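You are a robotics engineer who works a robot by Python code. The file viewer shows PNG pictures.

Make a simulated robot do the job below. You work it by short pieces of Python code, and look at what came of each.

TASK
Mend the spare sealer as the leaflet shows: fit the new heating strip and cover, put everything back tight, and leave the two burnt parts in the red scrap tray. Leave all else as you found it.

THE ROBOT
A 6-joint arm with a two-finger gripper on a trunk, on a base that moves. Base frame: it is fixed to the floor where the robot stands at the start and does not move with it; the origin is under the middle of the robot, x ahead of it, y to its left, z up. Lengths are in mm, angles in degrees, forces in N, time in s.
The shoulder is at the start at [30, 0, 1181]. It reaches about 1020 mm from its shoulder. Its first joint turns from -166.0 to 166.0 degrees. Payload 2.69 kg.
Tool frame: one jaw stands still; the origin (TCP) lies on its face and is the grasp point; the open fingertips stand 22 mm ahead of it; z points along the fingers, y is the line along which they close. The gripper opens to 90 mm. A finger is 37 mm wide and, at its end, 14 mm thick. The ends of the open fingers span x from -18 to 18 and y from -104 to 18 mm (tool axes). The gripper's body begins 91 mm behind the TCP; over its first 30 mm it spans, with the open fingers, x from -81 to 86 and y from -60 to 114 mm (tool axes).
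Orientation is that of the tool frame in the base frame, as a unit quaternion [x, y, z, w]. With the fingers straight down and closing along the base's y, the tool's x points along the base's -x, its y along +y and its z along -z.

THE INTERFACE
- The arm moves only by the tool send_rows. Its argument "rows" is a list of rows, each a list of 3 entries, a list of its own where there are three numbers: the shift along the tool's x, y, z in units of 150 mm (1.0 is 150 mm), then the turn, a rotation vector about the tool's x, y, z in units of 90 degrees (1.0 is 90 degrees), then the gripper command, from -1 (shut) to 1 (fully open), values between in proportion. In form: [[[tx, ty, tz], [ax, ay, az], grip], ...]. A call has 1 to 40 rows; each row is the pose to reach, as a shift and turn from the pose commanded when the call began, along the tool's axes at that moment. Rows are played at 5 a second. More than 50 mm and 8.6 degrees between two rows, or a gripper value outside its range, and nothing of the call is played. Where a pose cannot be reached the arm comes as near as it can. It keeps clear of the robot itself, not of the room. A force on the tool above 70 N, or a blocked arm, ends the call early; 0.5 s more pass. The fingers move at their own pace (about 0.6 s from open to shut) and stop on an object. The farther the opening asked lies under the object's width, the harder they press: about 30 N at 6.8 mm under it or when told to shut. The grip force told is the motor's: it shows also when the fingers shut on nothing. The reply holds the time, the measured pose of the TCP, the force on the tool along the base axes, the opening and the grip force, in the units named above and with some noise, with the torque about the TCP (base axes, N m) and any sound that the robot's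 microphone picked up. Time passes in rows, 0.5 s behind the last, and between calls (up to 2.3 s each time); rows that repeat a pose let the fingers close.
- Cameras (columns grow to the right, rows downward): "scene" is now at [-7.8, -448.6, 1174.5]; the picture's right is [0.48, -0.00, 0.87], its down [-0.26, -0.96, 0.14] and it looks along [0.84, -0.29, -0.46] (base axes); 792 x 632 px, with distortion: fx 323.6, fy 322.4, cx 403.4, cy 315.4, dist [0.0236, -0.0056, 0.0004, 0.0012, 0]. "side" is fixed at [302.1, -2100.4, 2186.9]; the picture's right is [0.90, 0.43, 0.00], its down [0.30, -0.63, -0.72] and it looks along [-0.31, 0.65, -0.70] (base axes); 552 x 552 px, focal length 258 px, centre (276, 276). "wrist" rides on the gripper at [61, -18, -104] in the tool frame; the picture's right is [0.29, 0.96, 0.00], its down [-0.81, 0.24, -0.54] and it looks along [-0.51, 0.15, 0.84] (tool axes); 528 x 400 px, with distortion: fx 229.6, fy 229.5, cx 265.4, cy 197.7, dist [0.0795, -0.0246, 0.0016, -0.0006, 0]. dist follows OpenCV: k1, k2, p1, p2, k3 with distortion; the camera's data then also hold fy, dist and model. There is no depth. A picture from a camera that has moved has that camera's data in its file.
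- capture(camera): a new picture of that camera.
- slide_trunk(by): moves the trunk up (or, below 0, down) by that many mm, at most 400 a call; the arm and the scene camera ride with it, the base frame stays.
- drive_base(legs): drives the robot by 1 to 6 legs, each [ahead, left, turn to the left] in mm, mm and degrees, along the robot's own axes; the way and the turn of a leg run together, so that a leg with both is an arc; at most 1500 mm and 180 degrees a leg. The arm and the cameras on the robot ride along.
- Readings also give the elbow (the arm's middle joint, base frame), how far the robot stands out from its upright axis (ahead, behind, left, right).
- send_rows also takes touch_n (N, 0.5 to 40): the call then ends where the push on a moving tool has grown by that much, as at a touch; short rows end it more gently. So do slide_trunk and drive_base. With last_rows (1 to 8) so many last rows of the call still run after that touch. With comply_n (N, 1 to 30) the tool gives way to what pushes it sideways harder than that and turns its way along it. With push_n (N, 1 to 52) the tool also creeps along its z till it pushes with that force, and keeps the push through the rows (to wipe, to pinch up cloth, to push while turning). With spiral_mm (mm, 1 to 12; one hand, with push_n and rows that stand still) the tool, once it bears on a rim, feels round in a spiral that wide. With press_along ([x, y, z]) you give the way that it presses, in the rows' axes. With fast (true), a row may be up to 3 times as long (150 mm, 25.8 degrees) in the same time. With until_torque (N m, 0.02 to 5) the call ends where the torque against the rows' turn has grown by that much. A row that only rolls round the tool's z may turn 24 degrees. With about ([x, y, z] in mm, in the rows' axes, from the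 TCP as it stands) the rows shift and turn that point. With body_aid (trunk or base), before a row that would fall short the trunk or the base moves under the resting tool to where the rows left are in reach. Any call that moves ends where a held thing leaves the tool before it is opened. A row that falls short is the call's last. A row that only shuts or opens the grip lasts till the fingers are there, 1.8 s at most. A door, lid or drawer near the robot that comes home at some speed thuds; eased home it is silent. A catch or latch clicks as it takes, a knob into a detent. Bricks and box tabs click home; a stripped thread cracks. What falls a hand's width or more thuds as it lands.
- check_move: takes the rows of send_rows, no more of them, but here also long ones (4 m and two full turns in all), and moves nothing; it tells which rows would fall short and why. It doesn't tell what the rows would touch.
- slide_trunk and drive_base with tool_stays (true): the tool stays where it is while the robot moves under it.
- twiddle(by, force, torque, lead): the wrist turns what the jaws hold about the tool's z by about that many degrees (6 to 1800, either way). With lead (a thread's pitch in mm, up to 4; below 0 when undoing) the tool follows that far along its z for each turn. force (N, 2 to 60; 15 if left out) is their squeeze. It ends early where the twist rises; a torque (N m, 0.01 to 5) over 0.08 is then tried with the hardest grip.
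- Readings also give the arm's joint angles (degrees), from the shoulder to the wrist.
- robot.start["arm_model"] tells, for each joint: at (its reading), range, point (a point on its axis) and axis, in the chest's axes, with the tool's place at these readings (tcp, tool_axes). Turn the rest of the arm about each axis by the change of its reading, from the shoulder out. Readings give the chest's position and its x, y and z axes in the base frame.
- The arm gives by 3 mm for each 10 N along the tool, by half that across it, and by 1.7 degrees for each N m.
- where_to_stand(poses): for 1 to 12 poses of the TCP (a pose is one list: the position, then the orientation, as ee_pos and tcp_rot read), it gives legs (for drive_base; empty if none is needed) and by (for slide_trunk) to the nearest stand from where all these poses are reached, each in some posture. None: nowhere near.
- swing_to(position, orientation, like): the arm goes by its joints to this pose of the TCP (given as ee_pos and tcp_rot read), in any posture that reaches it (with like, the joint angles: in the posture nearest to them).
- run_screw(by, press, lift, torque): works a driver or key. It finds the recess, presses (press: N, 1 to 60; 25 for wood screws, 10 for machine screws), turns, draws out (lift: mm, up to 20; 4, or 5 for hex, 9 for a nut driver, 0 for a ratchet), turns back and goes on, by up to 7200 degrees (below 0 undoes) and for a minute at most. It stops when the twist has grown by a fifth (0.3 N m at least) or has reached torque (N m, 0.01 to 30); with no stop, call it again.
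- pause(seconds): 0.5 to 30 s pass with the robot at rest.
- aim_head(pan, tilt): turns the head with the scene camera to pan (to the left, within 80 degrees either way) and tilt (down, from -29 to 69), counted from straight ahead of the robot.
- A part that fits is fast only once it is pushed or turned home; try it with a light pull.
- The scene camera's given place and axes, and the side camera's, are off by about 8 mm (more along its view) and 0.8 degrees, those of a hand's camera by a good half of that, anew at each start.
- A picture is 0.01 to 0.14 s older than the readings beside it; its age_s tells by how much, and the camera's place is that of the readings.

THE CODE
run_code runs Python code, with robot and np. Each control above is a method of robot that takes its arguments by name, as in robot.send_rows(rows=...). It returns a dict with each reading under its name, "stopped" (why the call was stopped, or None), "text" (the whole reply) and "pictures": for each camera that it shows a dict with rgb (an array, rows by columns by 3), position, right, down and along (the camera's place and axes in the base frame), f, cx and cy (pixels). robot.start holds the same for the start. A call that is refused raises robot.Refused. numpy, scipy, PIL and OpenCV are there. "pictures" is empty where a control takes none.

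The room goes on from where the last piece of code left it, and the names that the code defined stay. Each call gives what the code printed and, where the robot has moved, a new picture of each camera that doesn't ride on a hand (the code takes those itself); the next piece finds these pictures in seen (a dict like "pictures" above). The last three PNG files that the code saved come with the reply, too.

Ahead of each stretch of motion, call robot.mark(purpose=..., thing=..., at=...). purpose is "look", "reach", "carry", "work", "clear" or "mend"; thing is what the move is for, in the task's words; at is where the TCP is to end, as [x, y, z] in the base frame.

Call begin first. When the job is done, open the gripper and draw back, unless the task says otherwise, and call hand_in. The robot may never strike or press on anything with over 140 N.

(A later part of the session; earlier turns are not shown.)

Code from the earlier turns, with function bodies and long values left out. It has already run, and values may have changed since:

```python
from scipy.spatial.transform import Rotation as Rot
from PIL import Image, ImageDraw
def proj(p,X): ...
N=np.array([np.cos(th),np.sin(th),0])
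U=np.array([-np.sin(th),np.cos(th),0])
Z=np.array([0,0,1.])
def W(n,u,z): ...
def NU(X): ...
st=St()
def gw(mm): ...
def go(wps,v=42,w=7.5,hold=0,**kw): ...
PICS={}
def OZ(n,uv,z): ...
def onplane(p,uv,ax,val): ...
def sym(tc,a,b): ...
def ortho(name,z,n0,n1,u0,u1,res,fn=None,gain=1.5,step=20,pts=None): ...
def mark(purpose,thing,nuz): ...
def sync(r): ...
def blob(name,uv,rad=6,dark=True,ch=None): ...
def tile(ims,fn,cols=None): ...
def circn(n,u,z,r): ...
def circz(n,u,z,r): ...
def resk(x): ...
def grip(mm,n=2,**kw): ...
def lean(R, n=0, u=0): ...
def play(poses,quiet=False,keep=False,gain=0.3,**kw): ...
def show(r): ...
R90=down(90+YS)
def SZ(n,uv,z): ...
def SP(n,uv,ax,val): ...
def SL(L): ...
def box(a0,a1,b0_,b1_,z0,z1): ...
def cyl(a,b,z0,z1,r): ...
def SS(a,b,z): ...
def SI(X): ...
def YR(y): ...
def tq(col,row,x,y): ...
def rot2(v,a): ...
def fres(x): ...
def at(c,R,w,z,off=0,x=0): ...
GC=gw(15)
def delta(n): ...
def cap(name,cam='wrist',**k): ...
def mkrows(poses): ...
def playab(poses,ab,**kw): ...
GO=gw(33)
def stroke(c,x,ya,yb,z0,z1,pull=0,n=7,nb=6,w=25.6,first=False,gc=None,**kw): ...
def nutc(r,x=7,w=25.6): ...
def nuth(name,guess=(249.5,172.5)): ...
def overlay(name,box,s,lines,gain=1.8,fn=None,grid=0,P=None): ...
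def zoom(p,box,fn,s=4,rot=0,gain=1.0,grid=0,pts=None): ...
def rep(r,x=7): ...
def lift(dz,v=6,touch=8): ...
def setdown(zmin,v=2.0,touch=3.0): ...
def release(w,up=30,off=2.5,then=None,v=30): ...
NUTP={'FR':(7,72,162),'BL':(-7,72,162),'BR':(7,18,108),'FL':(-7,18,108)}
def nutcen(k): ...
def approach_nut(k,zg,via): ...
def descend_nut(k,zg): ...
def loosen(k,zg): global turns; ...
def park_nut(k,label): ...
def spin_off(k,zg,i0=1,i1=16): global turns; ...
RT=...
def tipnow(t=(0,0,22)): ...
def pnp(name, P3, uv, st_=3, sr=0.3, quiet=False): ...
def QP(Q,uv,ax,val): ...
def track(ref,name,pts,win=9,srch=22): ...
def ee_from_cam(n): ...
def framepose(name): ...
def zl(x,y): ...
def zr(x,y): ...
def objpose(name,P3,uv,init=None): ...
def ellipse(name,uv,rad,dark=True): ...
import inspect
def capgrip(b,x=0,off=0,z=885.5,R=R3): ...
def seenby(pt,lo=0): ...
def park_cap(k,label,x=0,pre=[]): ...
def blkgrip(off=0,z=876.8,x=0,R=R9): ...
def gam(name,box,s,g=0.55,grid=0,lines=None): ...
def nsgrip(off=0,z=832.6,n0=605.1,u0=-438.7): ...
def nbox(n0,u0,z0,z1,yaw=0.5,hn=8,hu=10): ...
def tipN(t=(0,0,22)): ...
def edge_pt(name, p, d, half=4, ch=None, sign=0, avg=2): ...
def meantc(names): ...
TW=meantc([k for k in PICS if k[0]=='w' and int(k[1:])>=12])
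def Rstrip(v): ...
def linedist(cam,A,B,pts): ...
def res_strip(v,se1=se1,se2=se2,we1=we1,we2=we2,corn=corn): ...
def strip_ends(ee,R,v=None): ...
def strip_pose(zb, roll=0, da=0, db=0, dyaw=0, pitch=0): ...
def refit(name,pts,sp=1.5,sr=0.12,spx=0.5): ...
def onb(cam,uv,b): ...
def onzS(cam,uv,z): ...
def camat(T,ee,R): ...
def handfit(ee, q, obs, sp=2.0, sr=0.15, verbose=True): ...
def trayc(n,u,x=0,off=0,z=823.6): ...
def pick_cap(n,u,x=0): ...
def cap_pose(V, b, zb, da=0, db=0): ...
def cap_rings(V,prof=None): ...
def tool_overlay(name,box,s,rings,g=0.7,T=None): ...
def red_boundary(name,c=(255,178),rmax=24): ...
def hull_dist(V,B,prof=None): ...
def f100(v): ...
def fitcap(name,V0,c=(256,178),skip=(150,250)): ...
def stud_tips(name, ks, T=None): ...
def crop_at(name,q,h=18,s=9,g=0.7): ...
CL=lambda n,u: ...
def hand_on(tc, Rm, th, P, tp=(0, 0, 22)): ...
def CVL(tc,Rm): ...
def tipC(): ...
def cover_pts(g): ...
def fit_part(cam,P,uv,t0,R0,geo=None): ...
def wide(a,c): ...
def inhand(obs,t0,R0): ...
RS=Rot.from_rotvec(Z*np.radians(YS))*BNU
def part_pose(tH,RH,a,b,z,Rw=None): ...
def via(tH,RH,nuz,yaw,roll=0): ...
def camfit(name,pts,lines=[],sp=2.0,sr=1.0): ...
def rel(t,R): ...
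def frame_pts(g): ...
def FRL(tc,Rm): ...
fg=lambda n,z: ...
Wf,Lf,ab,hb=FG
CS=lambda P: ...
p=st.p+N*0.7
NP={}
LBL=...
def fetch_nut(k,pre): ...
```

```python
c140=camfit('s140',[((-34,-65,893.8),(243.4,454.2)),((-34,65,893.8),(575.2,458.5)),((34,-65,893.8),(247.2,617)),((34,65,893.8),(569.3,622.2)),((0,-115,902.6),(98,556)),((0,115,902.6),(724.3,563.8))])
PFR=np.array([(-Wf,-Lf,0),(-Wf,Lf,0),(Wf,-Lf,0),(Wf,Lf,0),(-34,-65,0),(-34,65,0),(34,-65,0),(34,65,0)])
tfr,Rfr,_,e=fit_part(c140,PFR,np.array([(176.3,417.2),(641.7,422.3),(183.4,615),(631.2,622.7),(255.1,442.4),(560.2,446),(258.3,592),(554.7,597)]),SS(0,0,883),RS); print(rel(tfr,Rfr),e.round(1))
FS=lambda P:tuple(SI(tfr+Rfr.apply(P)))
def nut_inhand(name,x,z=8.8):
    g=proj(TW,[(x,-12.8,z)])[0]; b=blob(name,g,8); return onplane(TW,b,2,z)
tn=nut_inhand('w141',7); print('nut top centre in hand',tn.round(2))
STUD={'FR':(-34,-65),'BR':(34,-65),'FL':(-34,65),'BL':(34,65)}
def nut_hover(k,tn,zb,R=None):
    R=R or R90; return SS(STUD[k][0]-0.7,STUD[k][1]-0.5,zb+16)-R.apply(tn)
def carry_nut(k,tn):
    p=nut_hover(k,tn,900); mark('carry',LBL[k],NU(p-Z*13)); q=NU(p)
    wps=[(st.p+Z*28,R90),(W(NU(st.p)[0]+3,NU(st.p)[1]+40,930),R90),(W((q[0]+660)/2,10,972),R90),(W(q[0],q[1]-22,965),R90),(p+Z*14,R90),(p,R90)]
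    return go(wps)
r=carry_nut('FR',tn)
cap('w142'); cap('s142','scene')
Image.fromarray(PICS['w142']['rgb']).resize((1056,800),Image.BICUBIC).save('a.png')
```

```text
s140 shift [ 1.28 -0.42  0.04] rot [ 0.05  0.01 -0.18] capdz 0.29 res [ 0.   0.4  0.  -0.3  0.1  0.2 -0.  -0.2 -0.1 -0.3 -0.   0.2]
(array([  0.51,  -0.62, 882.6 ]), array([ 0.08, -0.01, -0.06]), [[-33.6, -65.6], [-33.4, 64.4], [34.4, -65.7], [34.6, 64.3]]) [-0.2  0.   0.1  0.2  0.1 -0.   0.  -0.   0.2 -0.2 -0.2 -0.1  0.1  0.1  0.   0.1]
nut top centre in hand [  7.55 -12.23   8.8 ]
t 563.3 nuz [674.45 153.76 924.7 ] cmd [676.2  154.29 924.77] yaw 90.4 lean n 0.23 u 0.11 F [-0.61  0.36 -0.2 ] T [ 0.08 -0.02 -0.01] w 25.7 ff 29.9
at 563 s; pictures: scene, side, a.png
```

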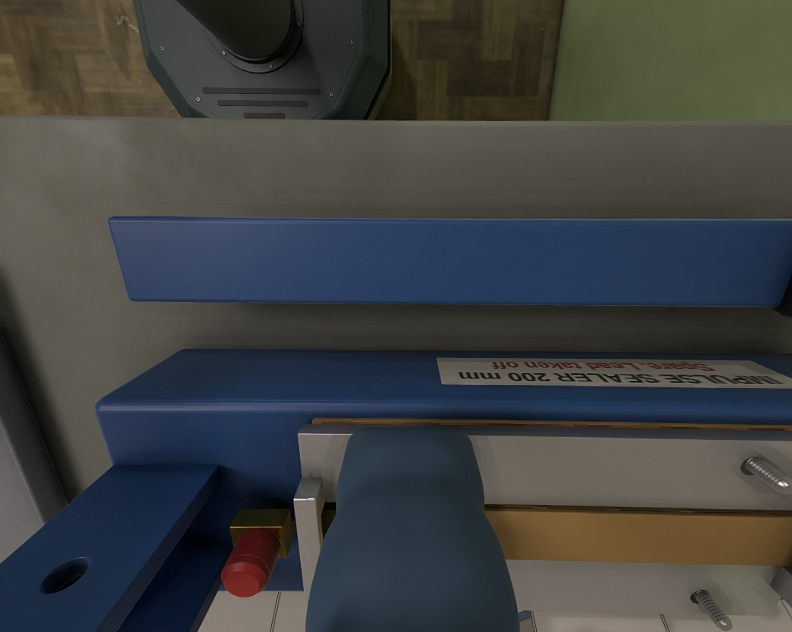

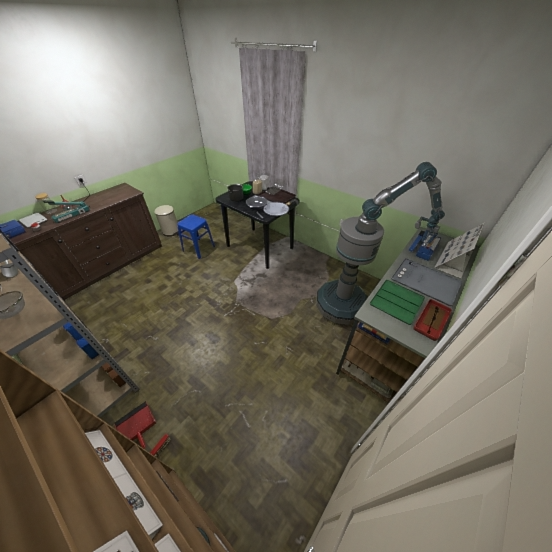

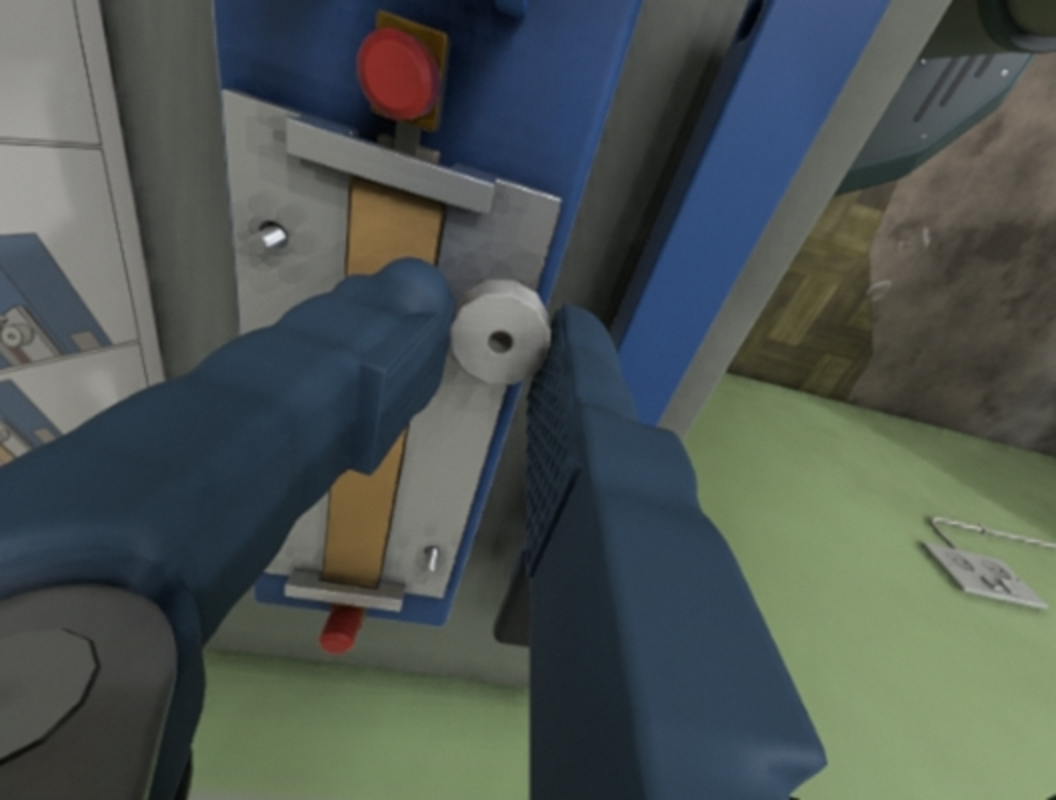

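```python
MK={'cFR':FS((-Wf,-Lf,0)),'cBR':FS((Wf,-Lf,0)),'cFL':FS((-Wf,Lf,0)),'cBL':FS((Wf,Lf,0)),'capR':(0,-115,902.8),'capL':(0,115,902.8),
    'sFR':(-34,-65,893.8),'sBR':(34,-65,893.8),'sFL':(-34,65,893.8),'sBL':(34,65,893.8),
    'bFR':FS((-ab,-Lf,hb)),'bBR':FS((ab,-Lf,hb)),'bFL':FS((-ab,Lf,hb)),'bBL':FS((ab,Lf,hb)),
    'iFR':FS((-ab,-Lf+8,hb)),'iBR':FS((ab,-Lf+8,hb)),'iFL':FS((-ab,Lf-8,hb)),'iBL':FS((ab,Lf-8,hb))}
def marks(name,keys,T=None,h=14,s=12,off=None,fn='a.png',cols=4):
    cam=camat(T or TW,np.array(PICS[name]['ee'])+(W(0.8,0,0)-W(0,0,0) if off is None else off),Rot.from_quat(PICS[name]['q'])); ims=[]
    for k in keys:
        q=proj(cam,[SS(*MK[k])])[0]; im=crop_at(name,q,h,s,0.75); ImageDraw.Draw(im).text((150,im.height-14),'%s %.1f %.1f'%(k,*q),fill='yellow'); ims.append(im)
    tile(ims,fn,cols=min(cols,len(ims)))
marks('w142',['cFR','cBR','iFR','iBR','sBR','cFL','sFL','iFL'])
```

```text
at 563 s; pictures: a.png
```

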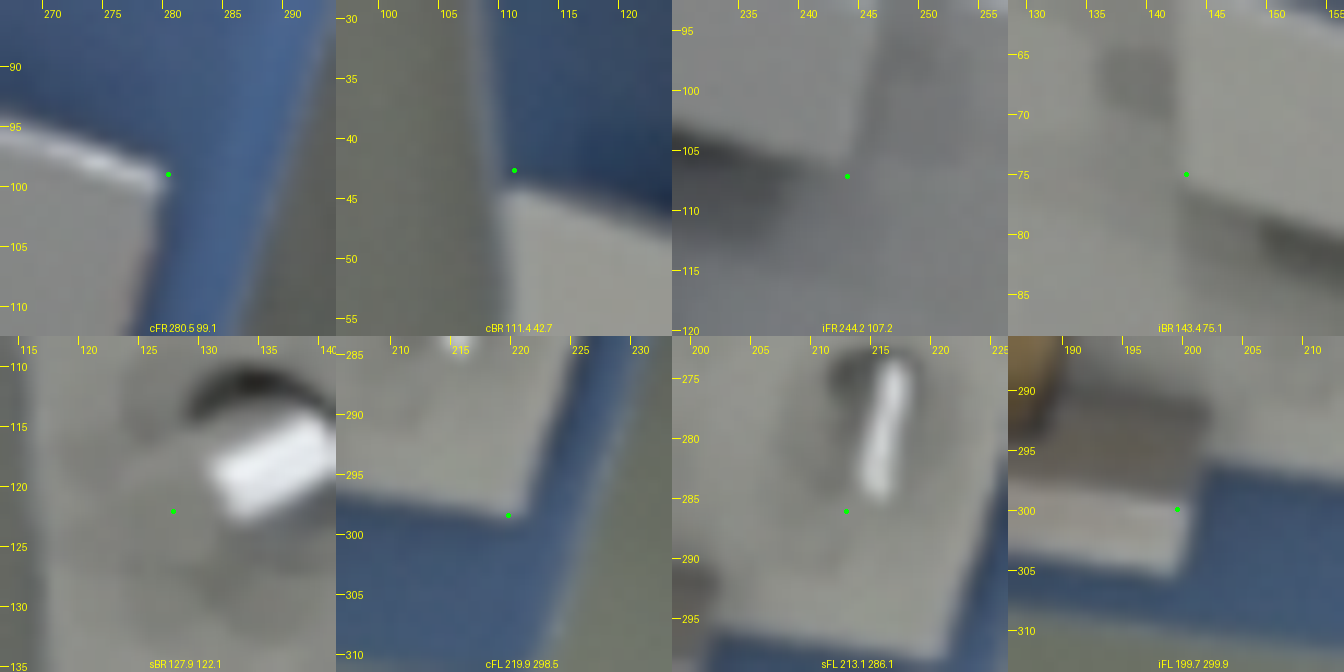

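```python
def nut_off(name,k,obs,tn):
    ee,Rh=handfit(PICS[name]['ee'],PICS[name]['q'],[(TW,MK[a],uv,.6) for a,uv in obs.items()],sr=0.3)
    m=SI(ee+Rh.apply(tn+np.array([0,0,16.]))); d=m-np.array([*STUD[k],0]); print('nut mouth off',d.round(2)); return d
d=nut_off('w142','FR',{'cFR':(280.4,99.2),'cBR':(110.3,43.7),'iFR':(244.3,106.3),'iBR':(142.7,75.9),'cFL':(221.1,298.7),'iFL':(200.8,299.4)},tn)
def set_nut(d,touch=3.0):
    p=st.p-N*d[0]*0.9-U*d[1]*0.9; dz=d[2]-895.5
    ps=[(st.p+(p-st.p)*f-Z*dz*f,st.R,st.g) for f in(.34,.67,1)]+[(p-Z*(dz+z),st.R,st.g) for z in np.arange(1.5,12.1,1.5)]
    z0=st.last['ee_pos'][2]; r=play(ps,touch_n=touch,keep=True); print('mouth z',round(d[2]-(z0-r['ee_pos'][2]),1)); return r
r=set_nut(d)
cap('w143'); cap('s143','scene')
marks('w143',['cFR','cBR','iFR','iBR'])
```

```text
hand shift [ 0.93  0.09 -0.15] rot [ 0.13  0.09 -0.35] res [-0.1 -0.8  0.5 -0.5 -0.6  1.4  0.2 -0.4 -0.2 -0.6 -0.1  0.9]
nut mouth off [ -2.25  -1.11 899.75]
t 565.1 nuz [678.01 155.19 918.2 ] cmd [678.23 155.29 918.2 ] yaw 90.2 lean n 0.07 u 0.09 F [-0.7  -0.08  0.1 ] T [0.01 0.01 0.  ] w 25.7 ff 29.5
   >> stopped in row 7: the force on the tool changed by as much as was asked; the commanded pose now lies on the row's line, as far along as the tool got
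mouth z 893.3
at 565 s; pictures: scene, side, a.png
```

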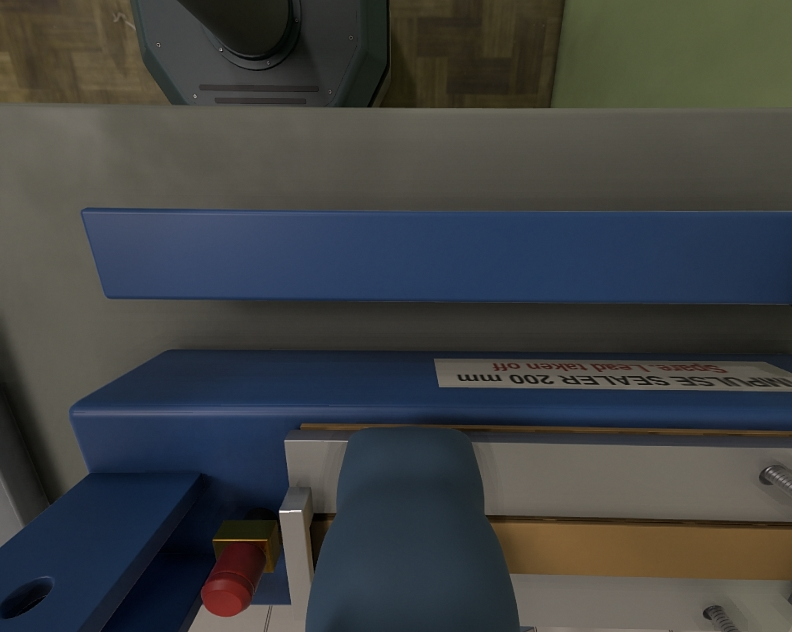

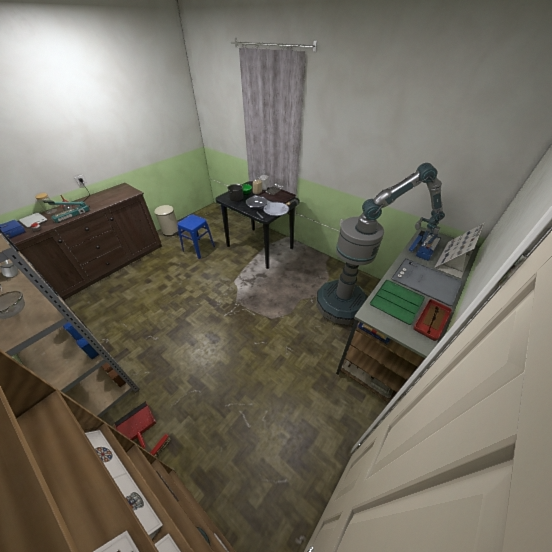

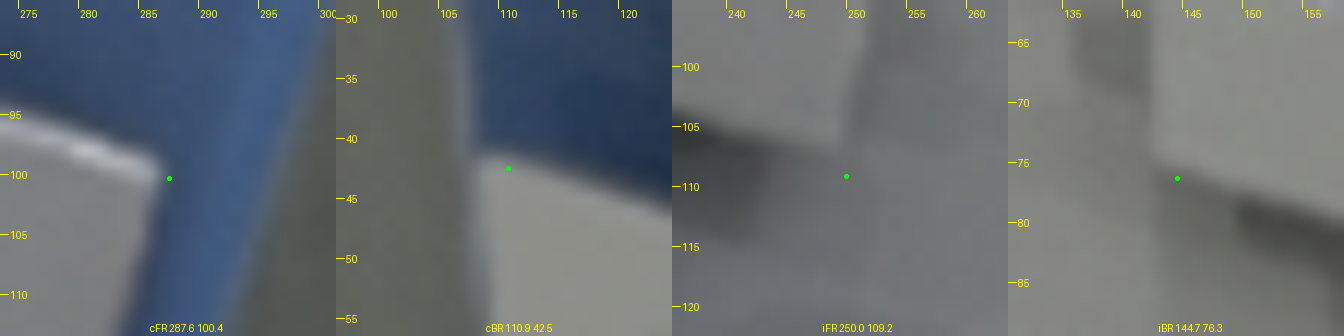

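```python
d=nut_off('w143','FR',{'cFR':(287.0,99.2),'cBR':(108.3,41.2),'iFR':(249.8,107.1),'iBR':(142.6,74.8)},tn)
tn2=nut_inhand('w143',7); print(tn2.round(2))
# the same measure in pictures taken while undoing this nut
for k in range(15,46):
    n='w%d'%k
    if n in PICS and 'ee' in PICS[n]:
        R=Rot.from_quat(PICS[n]['q']); yt=NU(R.apply([0,1,0])); print(n,NU(PICS[n]['ee']).round(1),round(np.degrees(np.arctan2(-yt[0],yt[1]))),end=' | ')
```

```text
hand shift [ 0.41  0.8  -0.71] rot [-0.04  0.1  -0.18] res [ 0.3 -0.6  0.4 -0.6 -0.9  1.2  0.2  0.1]
nut mouth off [  0.72   0.9  892.68]
[  7.66 -12.2    8.8 ]
w15 [605.3 220.5 862.6] 90 | w16 [603.5 217.1 936. ] 90 | w17 [675.1 147.3 965.4] 90 | w18 [676.8 147.8 914.2] 91 | w19 [676.4 147.  915.8] 90 | w20 [679.9 159.2 907.6] 66 | w21 [682.2 159.3 906.5] 66 | w22 [677.3 153.1 907.3] 96 | w23 [680.5 138.1 906.1] 165 | w24 [680.5 138.1 906.2] 165 | w25 [681.3 138.  909.3] 162 | w26 [680.1 139.1 910.2] 162 | w27 [680.9 138.4 910.7] 162 | w28 [680.8 139.  914.5] 162 | w29 [681.6 137.9 928. ] 162 | w30 [ 652.4 -152.5  847.6] 90 | w31 [ 649.  -153.2  883. ] 90 | w32 [758.4 167.1 948.5] 19 | w33 [743.9 152.1 909.3] 109 | w34 [744.4 151.1 914.9] 108 | w35 [ 648.8 -200.3  883.2] 90 | w36 [678.3 288.7 950.3] 18 | w37 [680.3 267.2 908.8] 108 | w38 [680.6 267.6 915. ] 109 | w39 [ 648.7 -257.7  886.1] 91 | w40 [740.8 273.8 949.1] 73 | w41 [760.2 263.6 907.2] 162 | w42 [759.9 263.2 914. ] 162 | w43 [ 645.7 -303.   881.7] 90 | w44 [675.7 211.4 946.9] 90 | w45 [681.8 213.3 901.5] 90 |
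at 565 s; pictures: none, as the robot has not moved
```

```python
p=st.p-N*0.8-U*0.9
ps=[((st.p+p)/2+Z*0.2,st.R,st.g),(p,st.R,st.g)]+[(p-Z*z,st.R,st.g) for z in np.arange(1.5,10.6,1.5)]
r=play(ps,touch_n=6,keep=True)
cap('w144'); cap('s144','scene')
marks('w144',['cFR','cBR','iFR','iBR']); print(nut_inhand('w144',7).round(2))
```

```text
t 566.7 nuz [677.25 155.31 917.1 ] cmd [677.43 154.39 917.1 ] yaw 90.2 lean n -0.02 u 0.16 F [-3.2  0.  -0.2] T [-0.01  0.06 -0.02] w 25.7 ff 29.9
   >> stopped in row 6: the force on the tool changed by as much as was asked; the commanded pose now lies on the row's line, as far along as the tool got
[  7.64 -12.18   8.8 ]
at 567 s; pictures: scene, side, a.png
```

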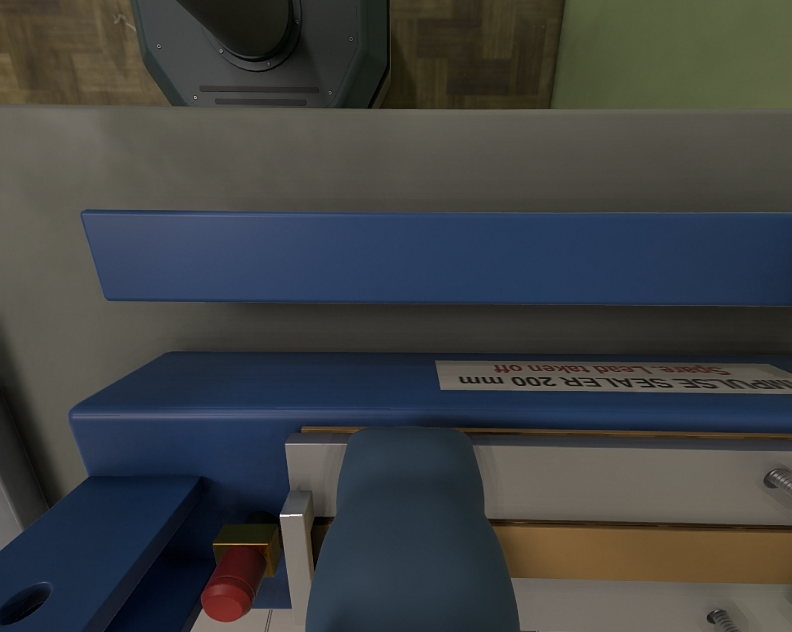

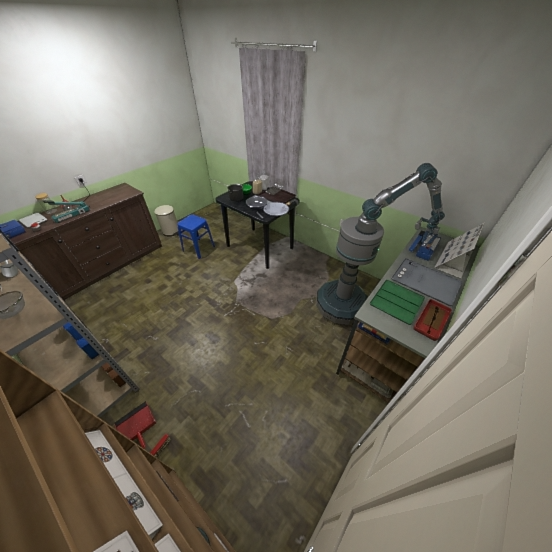

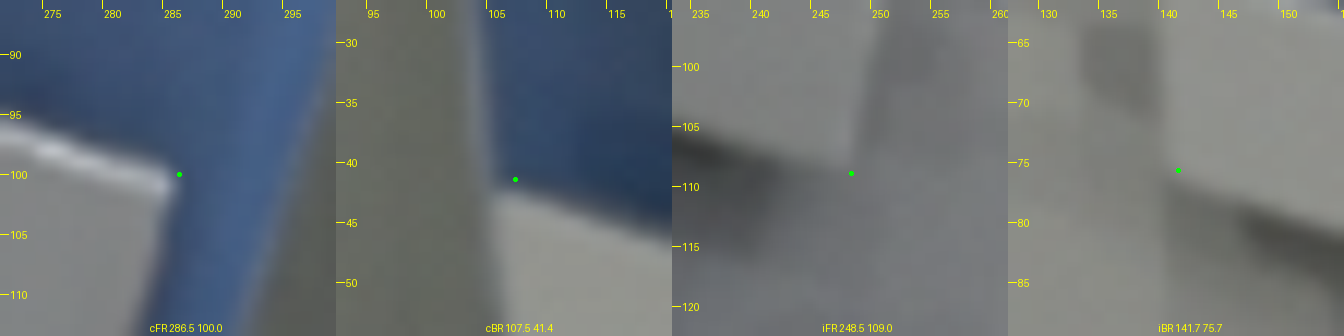

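```python
d=nut_off('w144','FR',{'cFR':(286.1,100.2),'cBR':(105.4,42),'iFR':(248.4,108.4),'iBR':(140.4,76)},tn)
tile([gam(n,(210,125,295,205),6,0.9,10) for n in('w144','w27','w28','w29')],'a.png',cols=2)
for n in('w144','w27','w28','w29'): print(n,nut_inhand(n,7).round(2))
```

```text
hand shift [ 0.75  0.17 -0.81] rot [-0.03  0.11 -0.21] res [ 0.2 -0.5  0.5 -0.6 -0.7  1.1 -0.1 -0. ]
nut mouth off [  0.24   0.41 891.45]
w144 [  7.64 -12.18   8.8 ]
w27 [  6.79 -12.4    8.8 ]
w28 [  7.14 -12.46   8.8 ]
w29 [  7.13 -12.43   8.8 ]
at 567 s; pictures: a.png
```

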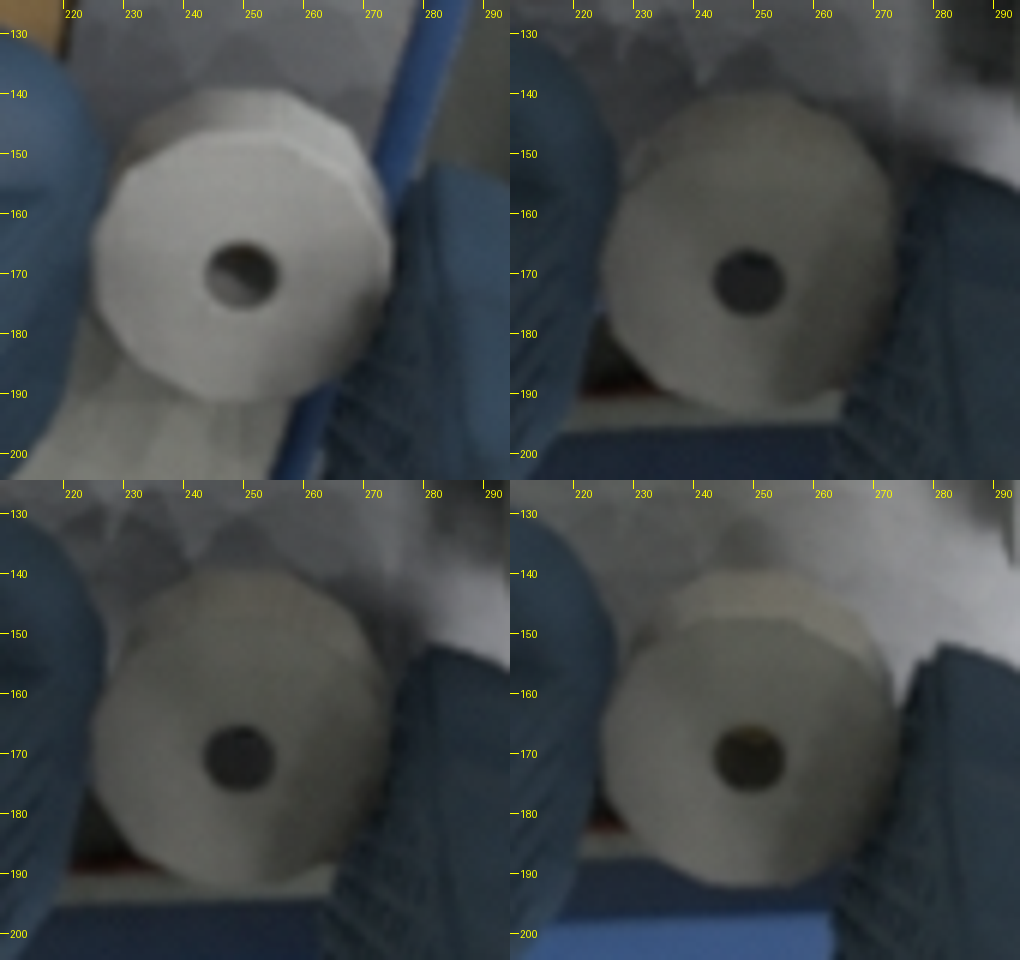

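```python
def atn(c,yaw,z,x,off=0,y=12.6): 
    R=YR(yaw); p=np.array(c,float)+R.apply([-x,y+off,0]); p[2]=z; return p,R
c=st.p-N*0.7+U*0.4+st.R.apply([7.6,-12.6,0]); print(SI(c))
mark('work',LBL['FR'],NU(atn(c,162,911,7.6)[0]))
z0=st.p[2]
ps=[(*atn(c,90,z0-0.3,7.6),GC)]+[(*atn(c,90+6*i,z0-0.5-1.2*i,7.6),GC) for i in range(1,7)]
r=play(ps,touch_n=7,keep=True); print(nutc(r,7.6,25.2))
cap('w145'); cap('s145','scene')
```

```text
[-34.55 -65.27 917.11]
t 569.0 nuz [675.37 146.97 911.6 ] cmd [674.67 147.47 910.6 ] yaw 125.8 lean n -0.05 u -0.47 F [-0.52 -1.58  1.6 ] T [-0.12  0.14  0.01] w 25.7 ff 29.9
   >> stopped in row 7: the force on the tool changed by as much as was asked; the commanded pose now lies on the row's line, as far along as the tool got
[-33.9  -64.36 911.58]
at 569 s; pictures: scene, side
```

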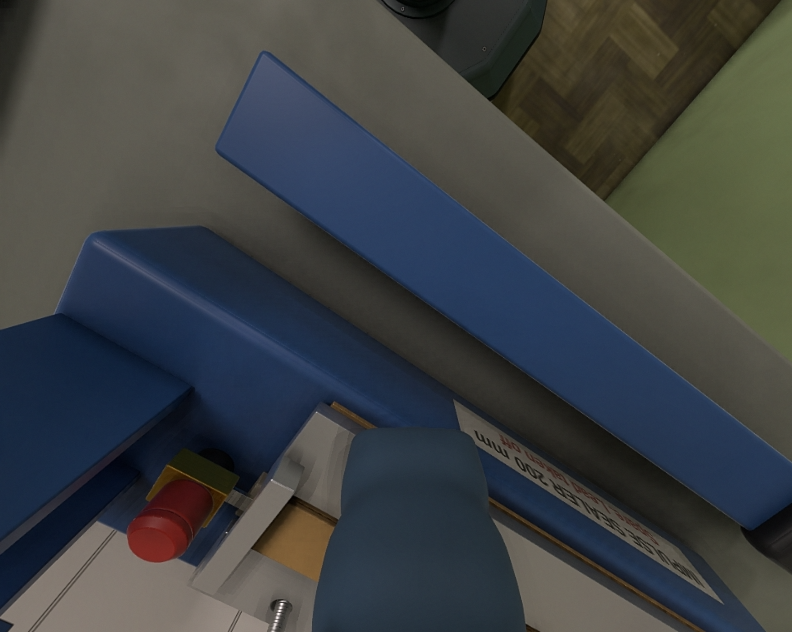

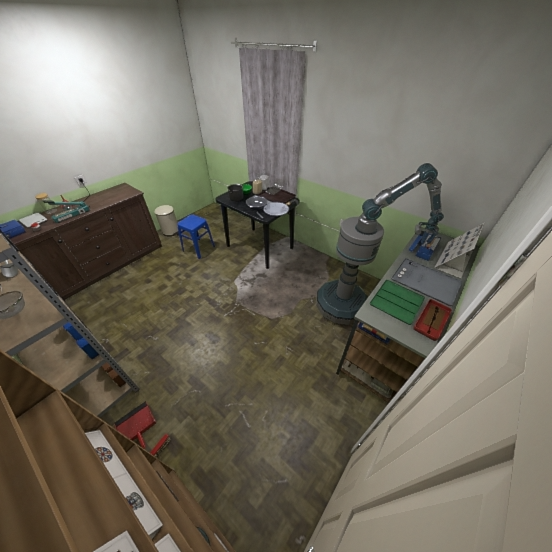

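```python
c=nutcen('FR'); turns=0
def rep2(r,x=7):
    yt=NU(Rot.from_quat(r['tcp_rot']).apply([0,1,0]))
    print('%.2f t%.0f yaw %.1f'%(turns,r['clock'],np.degrees(np.arctan2(-yt[0],yt[1]))),nutc(r,x).round(1),'zc',st.p[2].round(1),'F',NU(r['force']).round(1),'T',NU(r['wrist_torque']).round(2),r['grip_width'],r['finger_force'],r['stopped'],[l for l in r['text'].split('\n') if 'heard' in l or 'mean' in l])
ps=[(*atn(c,y,910.0,7.6),GC) for y in np.linspace(126,72,8)[1:]]
r=play(ps,until_torque=0.35,keep=True,quiet=True); turns=0.15; rep2(r,7.6)
def tstroke(c,x,ya,yb,z0,z1,gc,tq,pull=0,n=6,nb=5,w=25.6):
    ps=[(st.p,st.R,GO)]
    for y in np.linspace(ya,yb,nb+1): ps.append((at(c,YR(y),w,z0,2.6,x),YR(y),GO))
    ps+=[(at(c,YR(yb),w,z0,0.0,x),YR(yb),GO),(at(c,YR(yb),w,z0,0,x),YR(yb),gc)]
    for f in np.linspace(0,1,n+1)[1:]:
        y=yb+(ya-yb)*f; ps.append((at(c,YR(y),w,z0+(z1-z0)*f,0,x),YR(y),gc))
    if pull: ps+=[(ps[-1][0]+Z*pull,ps[-1][1],gc)]*3
    else: ps+=[ps[-1]]
    kw={'until_torque':tq} if tq else {}
    return play(ps,keep=True,fast=True,quiet=True,**kw)
if not r['stopped']:
    r=tstroke(c,7,72,162,910.8,909.8,GC,None); turns+=.25; rep2(r)
cap('w146'); cap('s146','scene')
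tile([gam(n,(210,125,295,205),6,0.9,10) for n in('w145','w146')],'a.png',cols=2)
```

```text
0.15 t571 yaw 78.4 [-34.7 -65.7 910.2] zc 910.0 F [-3.9 -1.4  4.3] T [-0.12  0.22 -0.02] 25.7 29.6 None []
0.40 t575 yaw 78.2 [-34.7 -63.9 909.3] zc 909.8 F [-3.  -1.3  1.2] T [-0.03  0.28 -0.02] 25.7 29.7 None []
at 575 s; pictures: scene, side, a.png
```

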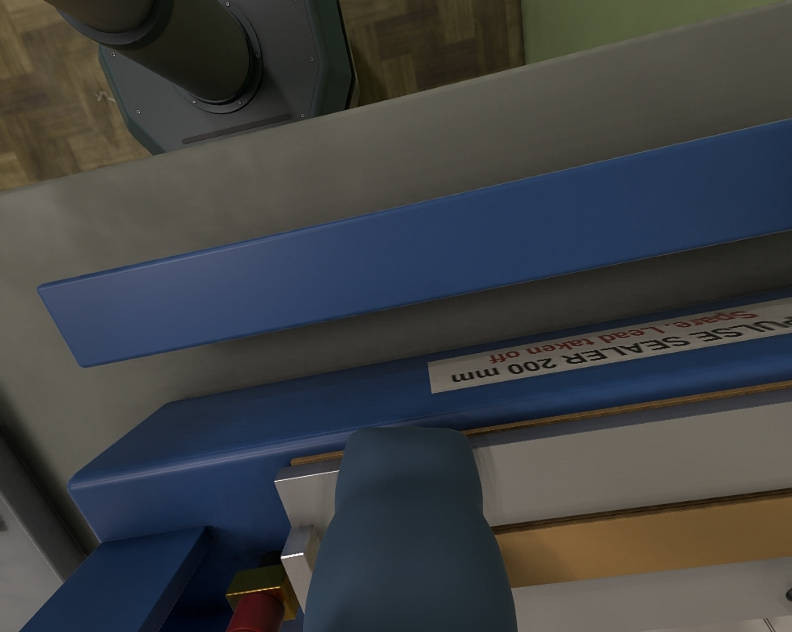

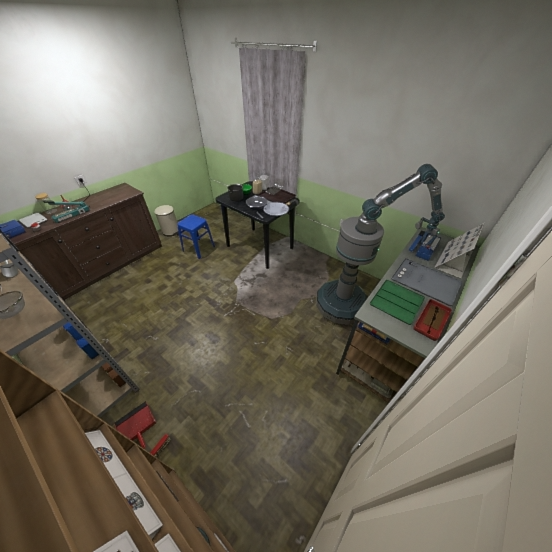

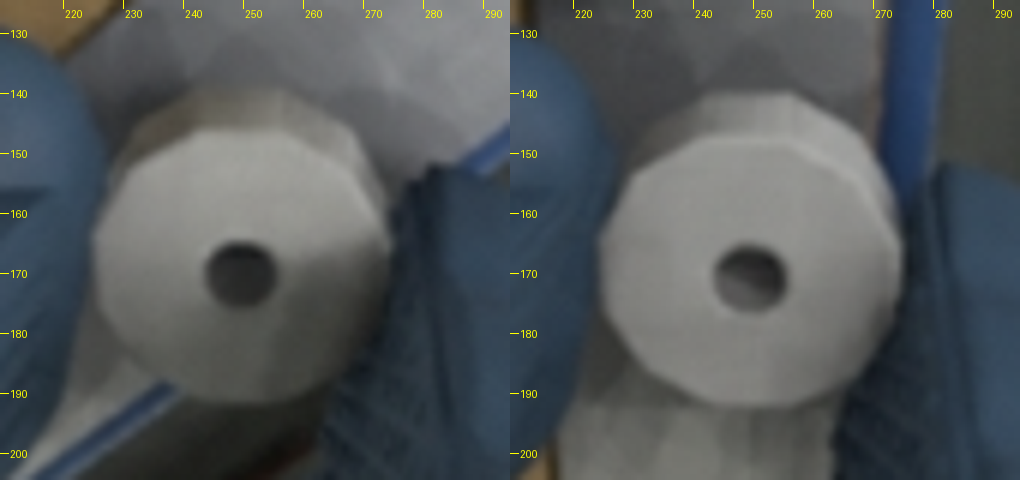

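```python
Pm,Rm0=W(674.67,147.47,910.6),YR(120); Pt,Rt0=np.array(PICS['w145']['ee']),YR(125.8)
D=Rt0*Rm0.inv(); pn=Pt+D.apply(st.p-Pm); Rn_=D*st.R
print('true cmd',NU(pn).round(1),'meas',NU(st.last['ee_pos']).round(1)); sync(st.last); print('sync',NU(st.p).round(1))
st.p=(st.p+pn)/2; st.R=Rn_
_play0=play
def play(poses,quiet=False,keep=False,gain=0.3,**kw):
    R0=st.R; r=_play0(poses,quiet=True,keep=keep,gain=gain,**kw)
    if r['stopped'] and max(np.degrees((R0.inv()*q[1]).magnitude()) for q in poses)>3: sync(r)
    if not quiet: show(r)
    return r
r=tstroke(c,7,72,162,910.4,909.6,GC,None); turns+=.25; rep2(r)
r=tstroke(c,7,72,162,910.2,909.9,GC,None,pull=2.0); turns+=.25; rep2(r)
cap('w147'); cap('s147','scene')
```

```text
true cmd [679.7 158.3 910.8] meas [678.2 158.1 909.3]
sync [678.6 158.3 908.9]
0.65 t579 yaw 72.3 [-35.3 -65.5 908.9] zc 909.6 F [-3.4 -2.   0.2] T [-0.02  0.19 -0.05] 25.7 30.0 None []
0.90 t584 yaw 72.3 [-35.2 -65.7 908.8] zc 911.9 F [-3.  -3.3 -5.7] T [-0.03  0.04 -0.03] 25.3 29.3 None ['mean force: [-3.65, -1.38, -4.56]']
at 584 s; pictures: scene, side
```

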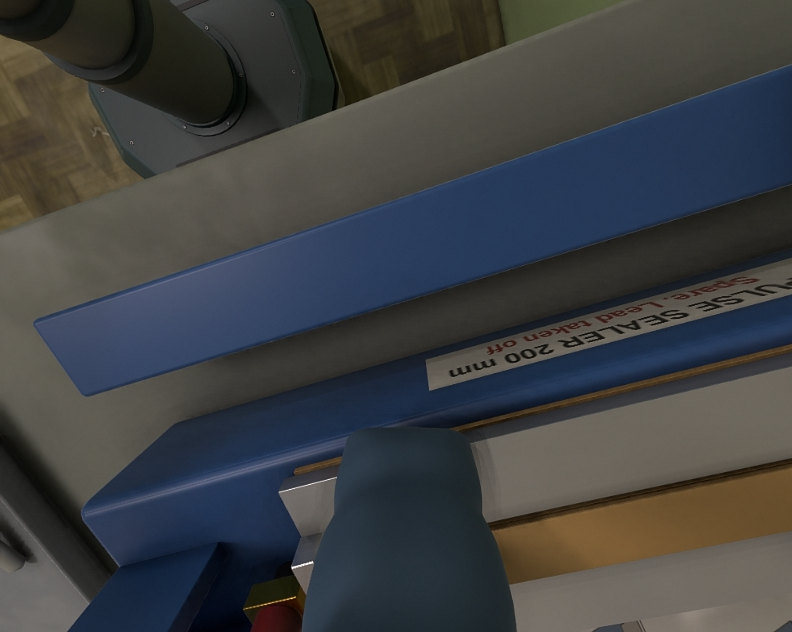

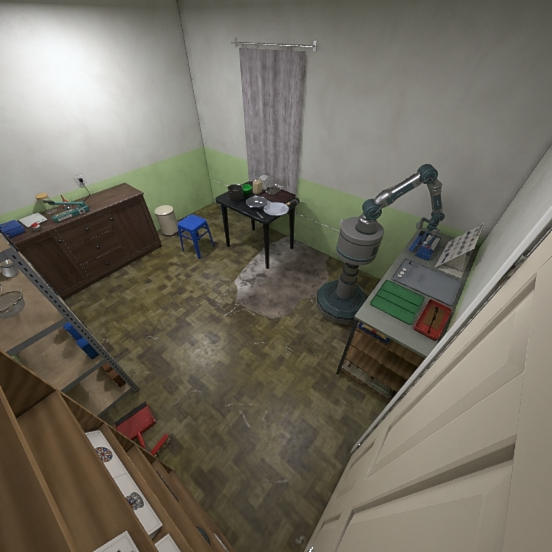

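```python
c=nutcen('FR')-N*0.8-U*0.4
def regrip(c,x,ya,yb,z0,gc,nb=5,w=25.6,y0=None):
    y0=ya if y0 is None else y0; nb=max(1,int(np.ceil(abs(yb-y0)/18.5)))
    ps=[(st.p,st.R,GO)]
    for y in np.linspace(y0,yb,nb+1): ps.append((at(c,YR(y),w,z0,2.6,x),YR(y),GO))
    ps+=[(at(c,YR(yb),w,z0,0.0,x),YR(yb),GO),(at(c,YR(yb),w,z0,0,x),YR(yb),gc)]
    return play(ps,keep=True,fast=True,quiet=True)
def slowturn(c,x,y0,y1,z0,gc,tq,step=8.2,w=25.6):
    n=int(np.ceil(abs(y0-y1)/step))
    ps=[(at(c,YR(y),w,z0-0.28*(y0-y)/90,0,x),YR(y),gc) for y in np.linspace(y0,y1,n+1)[1:]]
    return play(ps,keep=True,quiet=True,until_torque=tq)
def ztop(t): return max(911.0-1.1*t,907.8)
def run_down(k,c,tfast=2.3,tmax=4.6,zmin=907.8):
    global turns
    x,ya,yb=NUTP[k]
    while turns<tfast:
        z=max(ztop(turns),zmin); r=tstroke(c,x,ya,yb,z,z-0.3,GC,None); turns+=.25; rep2(r,x)
        if r['stopped'] or r['grip_width']<23 or np.linalg.norm(r['force'])>10 or abs(r['wrist_torque'][2])>0.2: return r
    while turns<tmax:
        z=max(ztop(turns),zmin); r=regrip(c,x,ya,yb,z,GC)
        if r['stopped'] or r['grip_width']<23 or np.linalg.norm(r['force'])>12: rep2(r,x); return r
        r=slowturn(c,x,yb,ya,z,GC,0.25); turns+=.25; rep2(r,x)
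        if r['stopped']: return r
    return r
r=run_down('FR',c)
cap('w148'); cap('s148','scene')
```

```text
1.15 t588 yaw 72.6 [-35.1 -65.3 909. ] zc 909.7 F [-1.9  3.2  0.1] T [0.06 0.2  0.  ] 25.3 30.4 None []
1.40 t592 yaw 72.4 [-34.3 -64.5 908.7] zc 909.4 F [-2.2  1.9 -0.5] T [0.05 0.24 0.  ] 25.3 30.0 None []
1.65 t596 yaw 72.3 [-34.2 -64.3 909.1] zc 909.2 F [-2.9  1.7 -0.5] T [0.01 0.   0.  ] 25.3 29.6 None []
1.90 t601 yaw 72.5 [-34.2 -65.3 907. ] zc 908.9 F [ 0.   1.9 -0.4] T [0.03 0.07 0.07] 25.3 29.6 None []
2.15 t605 yaw 72.6 [-34.4 -63.4 907.4] zc 908.6 F [-0.3  3.2 -0.5] T [-0.    0.04  0.01] 25.3 29.4 None []
2.40 t609 yaw 72.4 [-34.9 -65.3 908.6] zc 908.3 F [-0.6  3.   0.6] T [0.01 0.3  0.06] 25.3 29.7 None []
2.65 t614 yaw 72.6 [-32.7 -64.6 906.9] zc 908.1 F [-3.2  4.8 -0.2] T [0.06 0.01 0.06] 24.8 30.2 None []
2.90 t620 yaw 72.2 [-33.  -65.8 907.5] zc 907.8 F [-1.4 -1.3  2.1] T [-0.09  0.26 -0.08] 25.2 29.7 None []
2.90 t623 yaw 163.3 [-37.4 -63.6 905.6] zc 907.8 F [-9.1  9.6 -0.1] T [-0.03  0.2   0.22] 19.5 18.1 None []
at 623 s; pictures: scene, side
```

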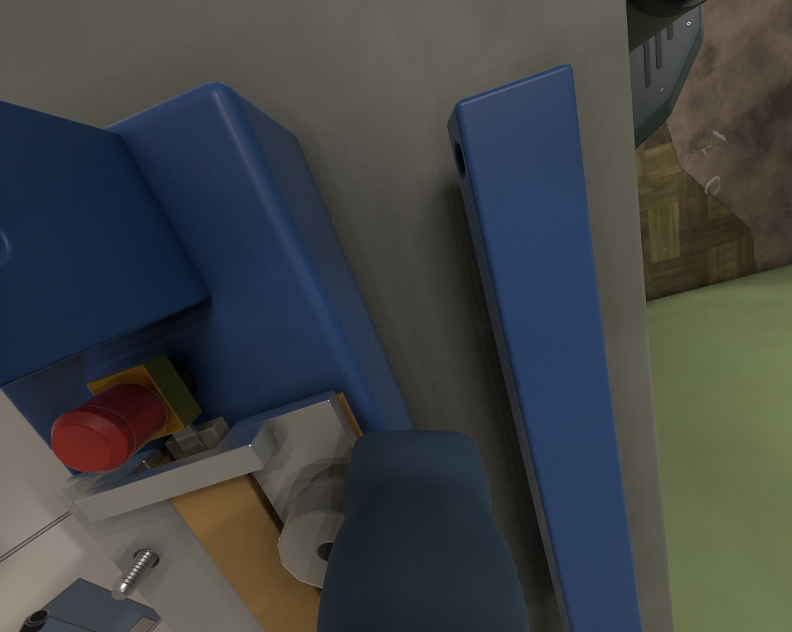

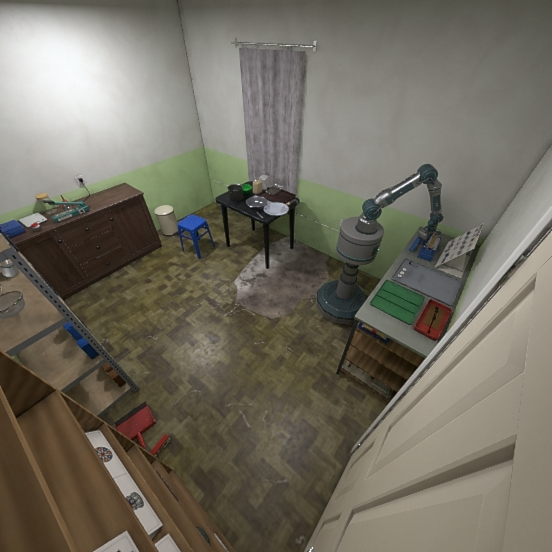

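```python
Image.fromarray(PICS['w148']['rgb']).resize((1056,800),Image.BICUBIC).save('a.png')
def SEAL():
    return cyl(0,-115,888.5,902.8,7.6)+cyl(0,115,888.5,902.8,7.6)+box(-44.4,45.4,-99,97.7,877,882.7)+sum([cyl(a,b,883,893.8,3) for a in(-34,34) for b in(-65,65)],[])+cyl(-34,-65,886,899,13)
gam('s148',(0,0,792,632),2,0.7,0,SEAL()).save('b.png')
print(st.last['text'])
```

```text
clock: 623.3
ee_pos: [689.4, -33.8, 905.7]
tcp_rot: [0.963, -0.268, -0.003, 0.002]
force: [-6.4, 11.6, -0.1]
wrist_torque: [0.02, 0.2, 0.22]
grip_width: 19.5
finger_force: 18.1
joint angles: [-35.1, 41.4, 0.0, 113.0, 0.3, 25.9, -128.2]
elbow: [504.9, -102.7, 1468.8]
joints allow a turn about the tool's z of: [300.0, -40.0]
trunk travel left (down, up): [-256.0, 284.0]
robot x, y, heading: [202.7, -206.1, -14.1]
stands out: [525.0, 270.0, 351.0, 270.0]
chest position: [200.5, -203.6, 1188.1]
chest axes: [[0.9703, -0.2419, -0.0016], [0.2419, 0.9703, -0.0029], [0.0023, 0.0024, 1.0]]
head pan, tilt: [-0.1, 18.0]
at 623 s; pictures: a.png, b.png
```

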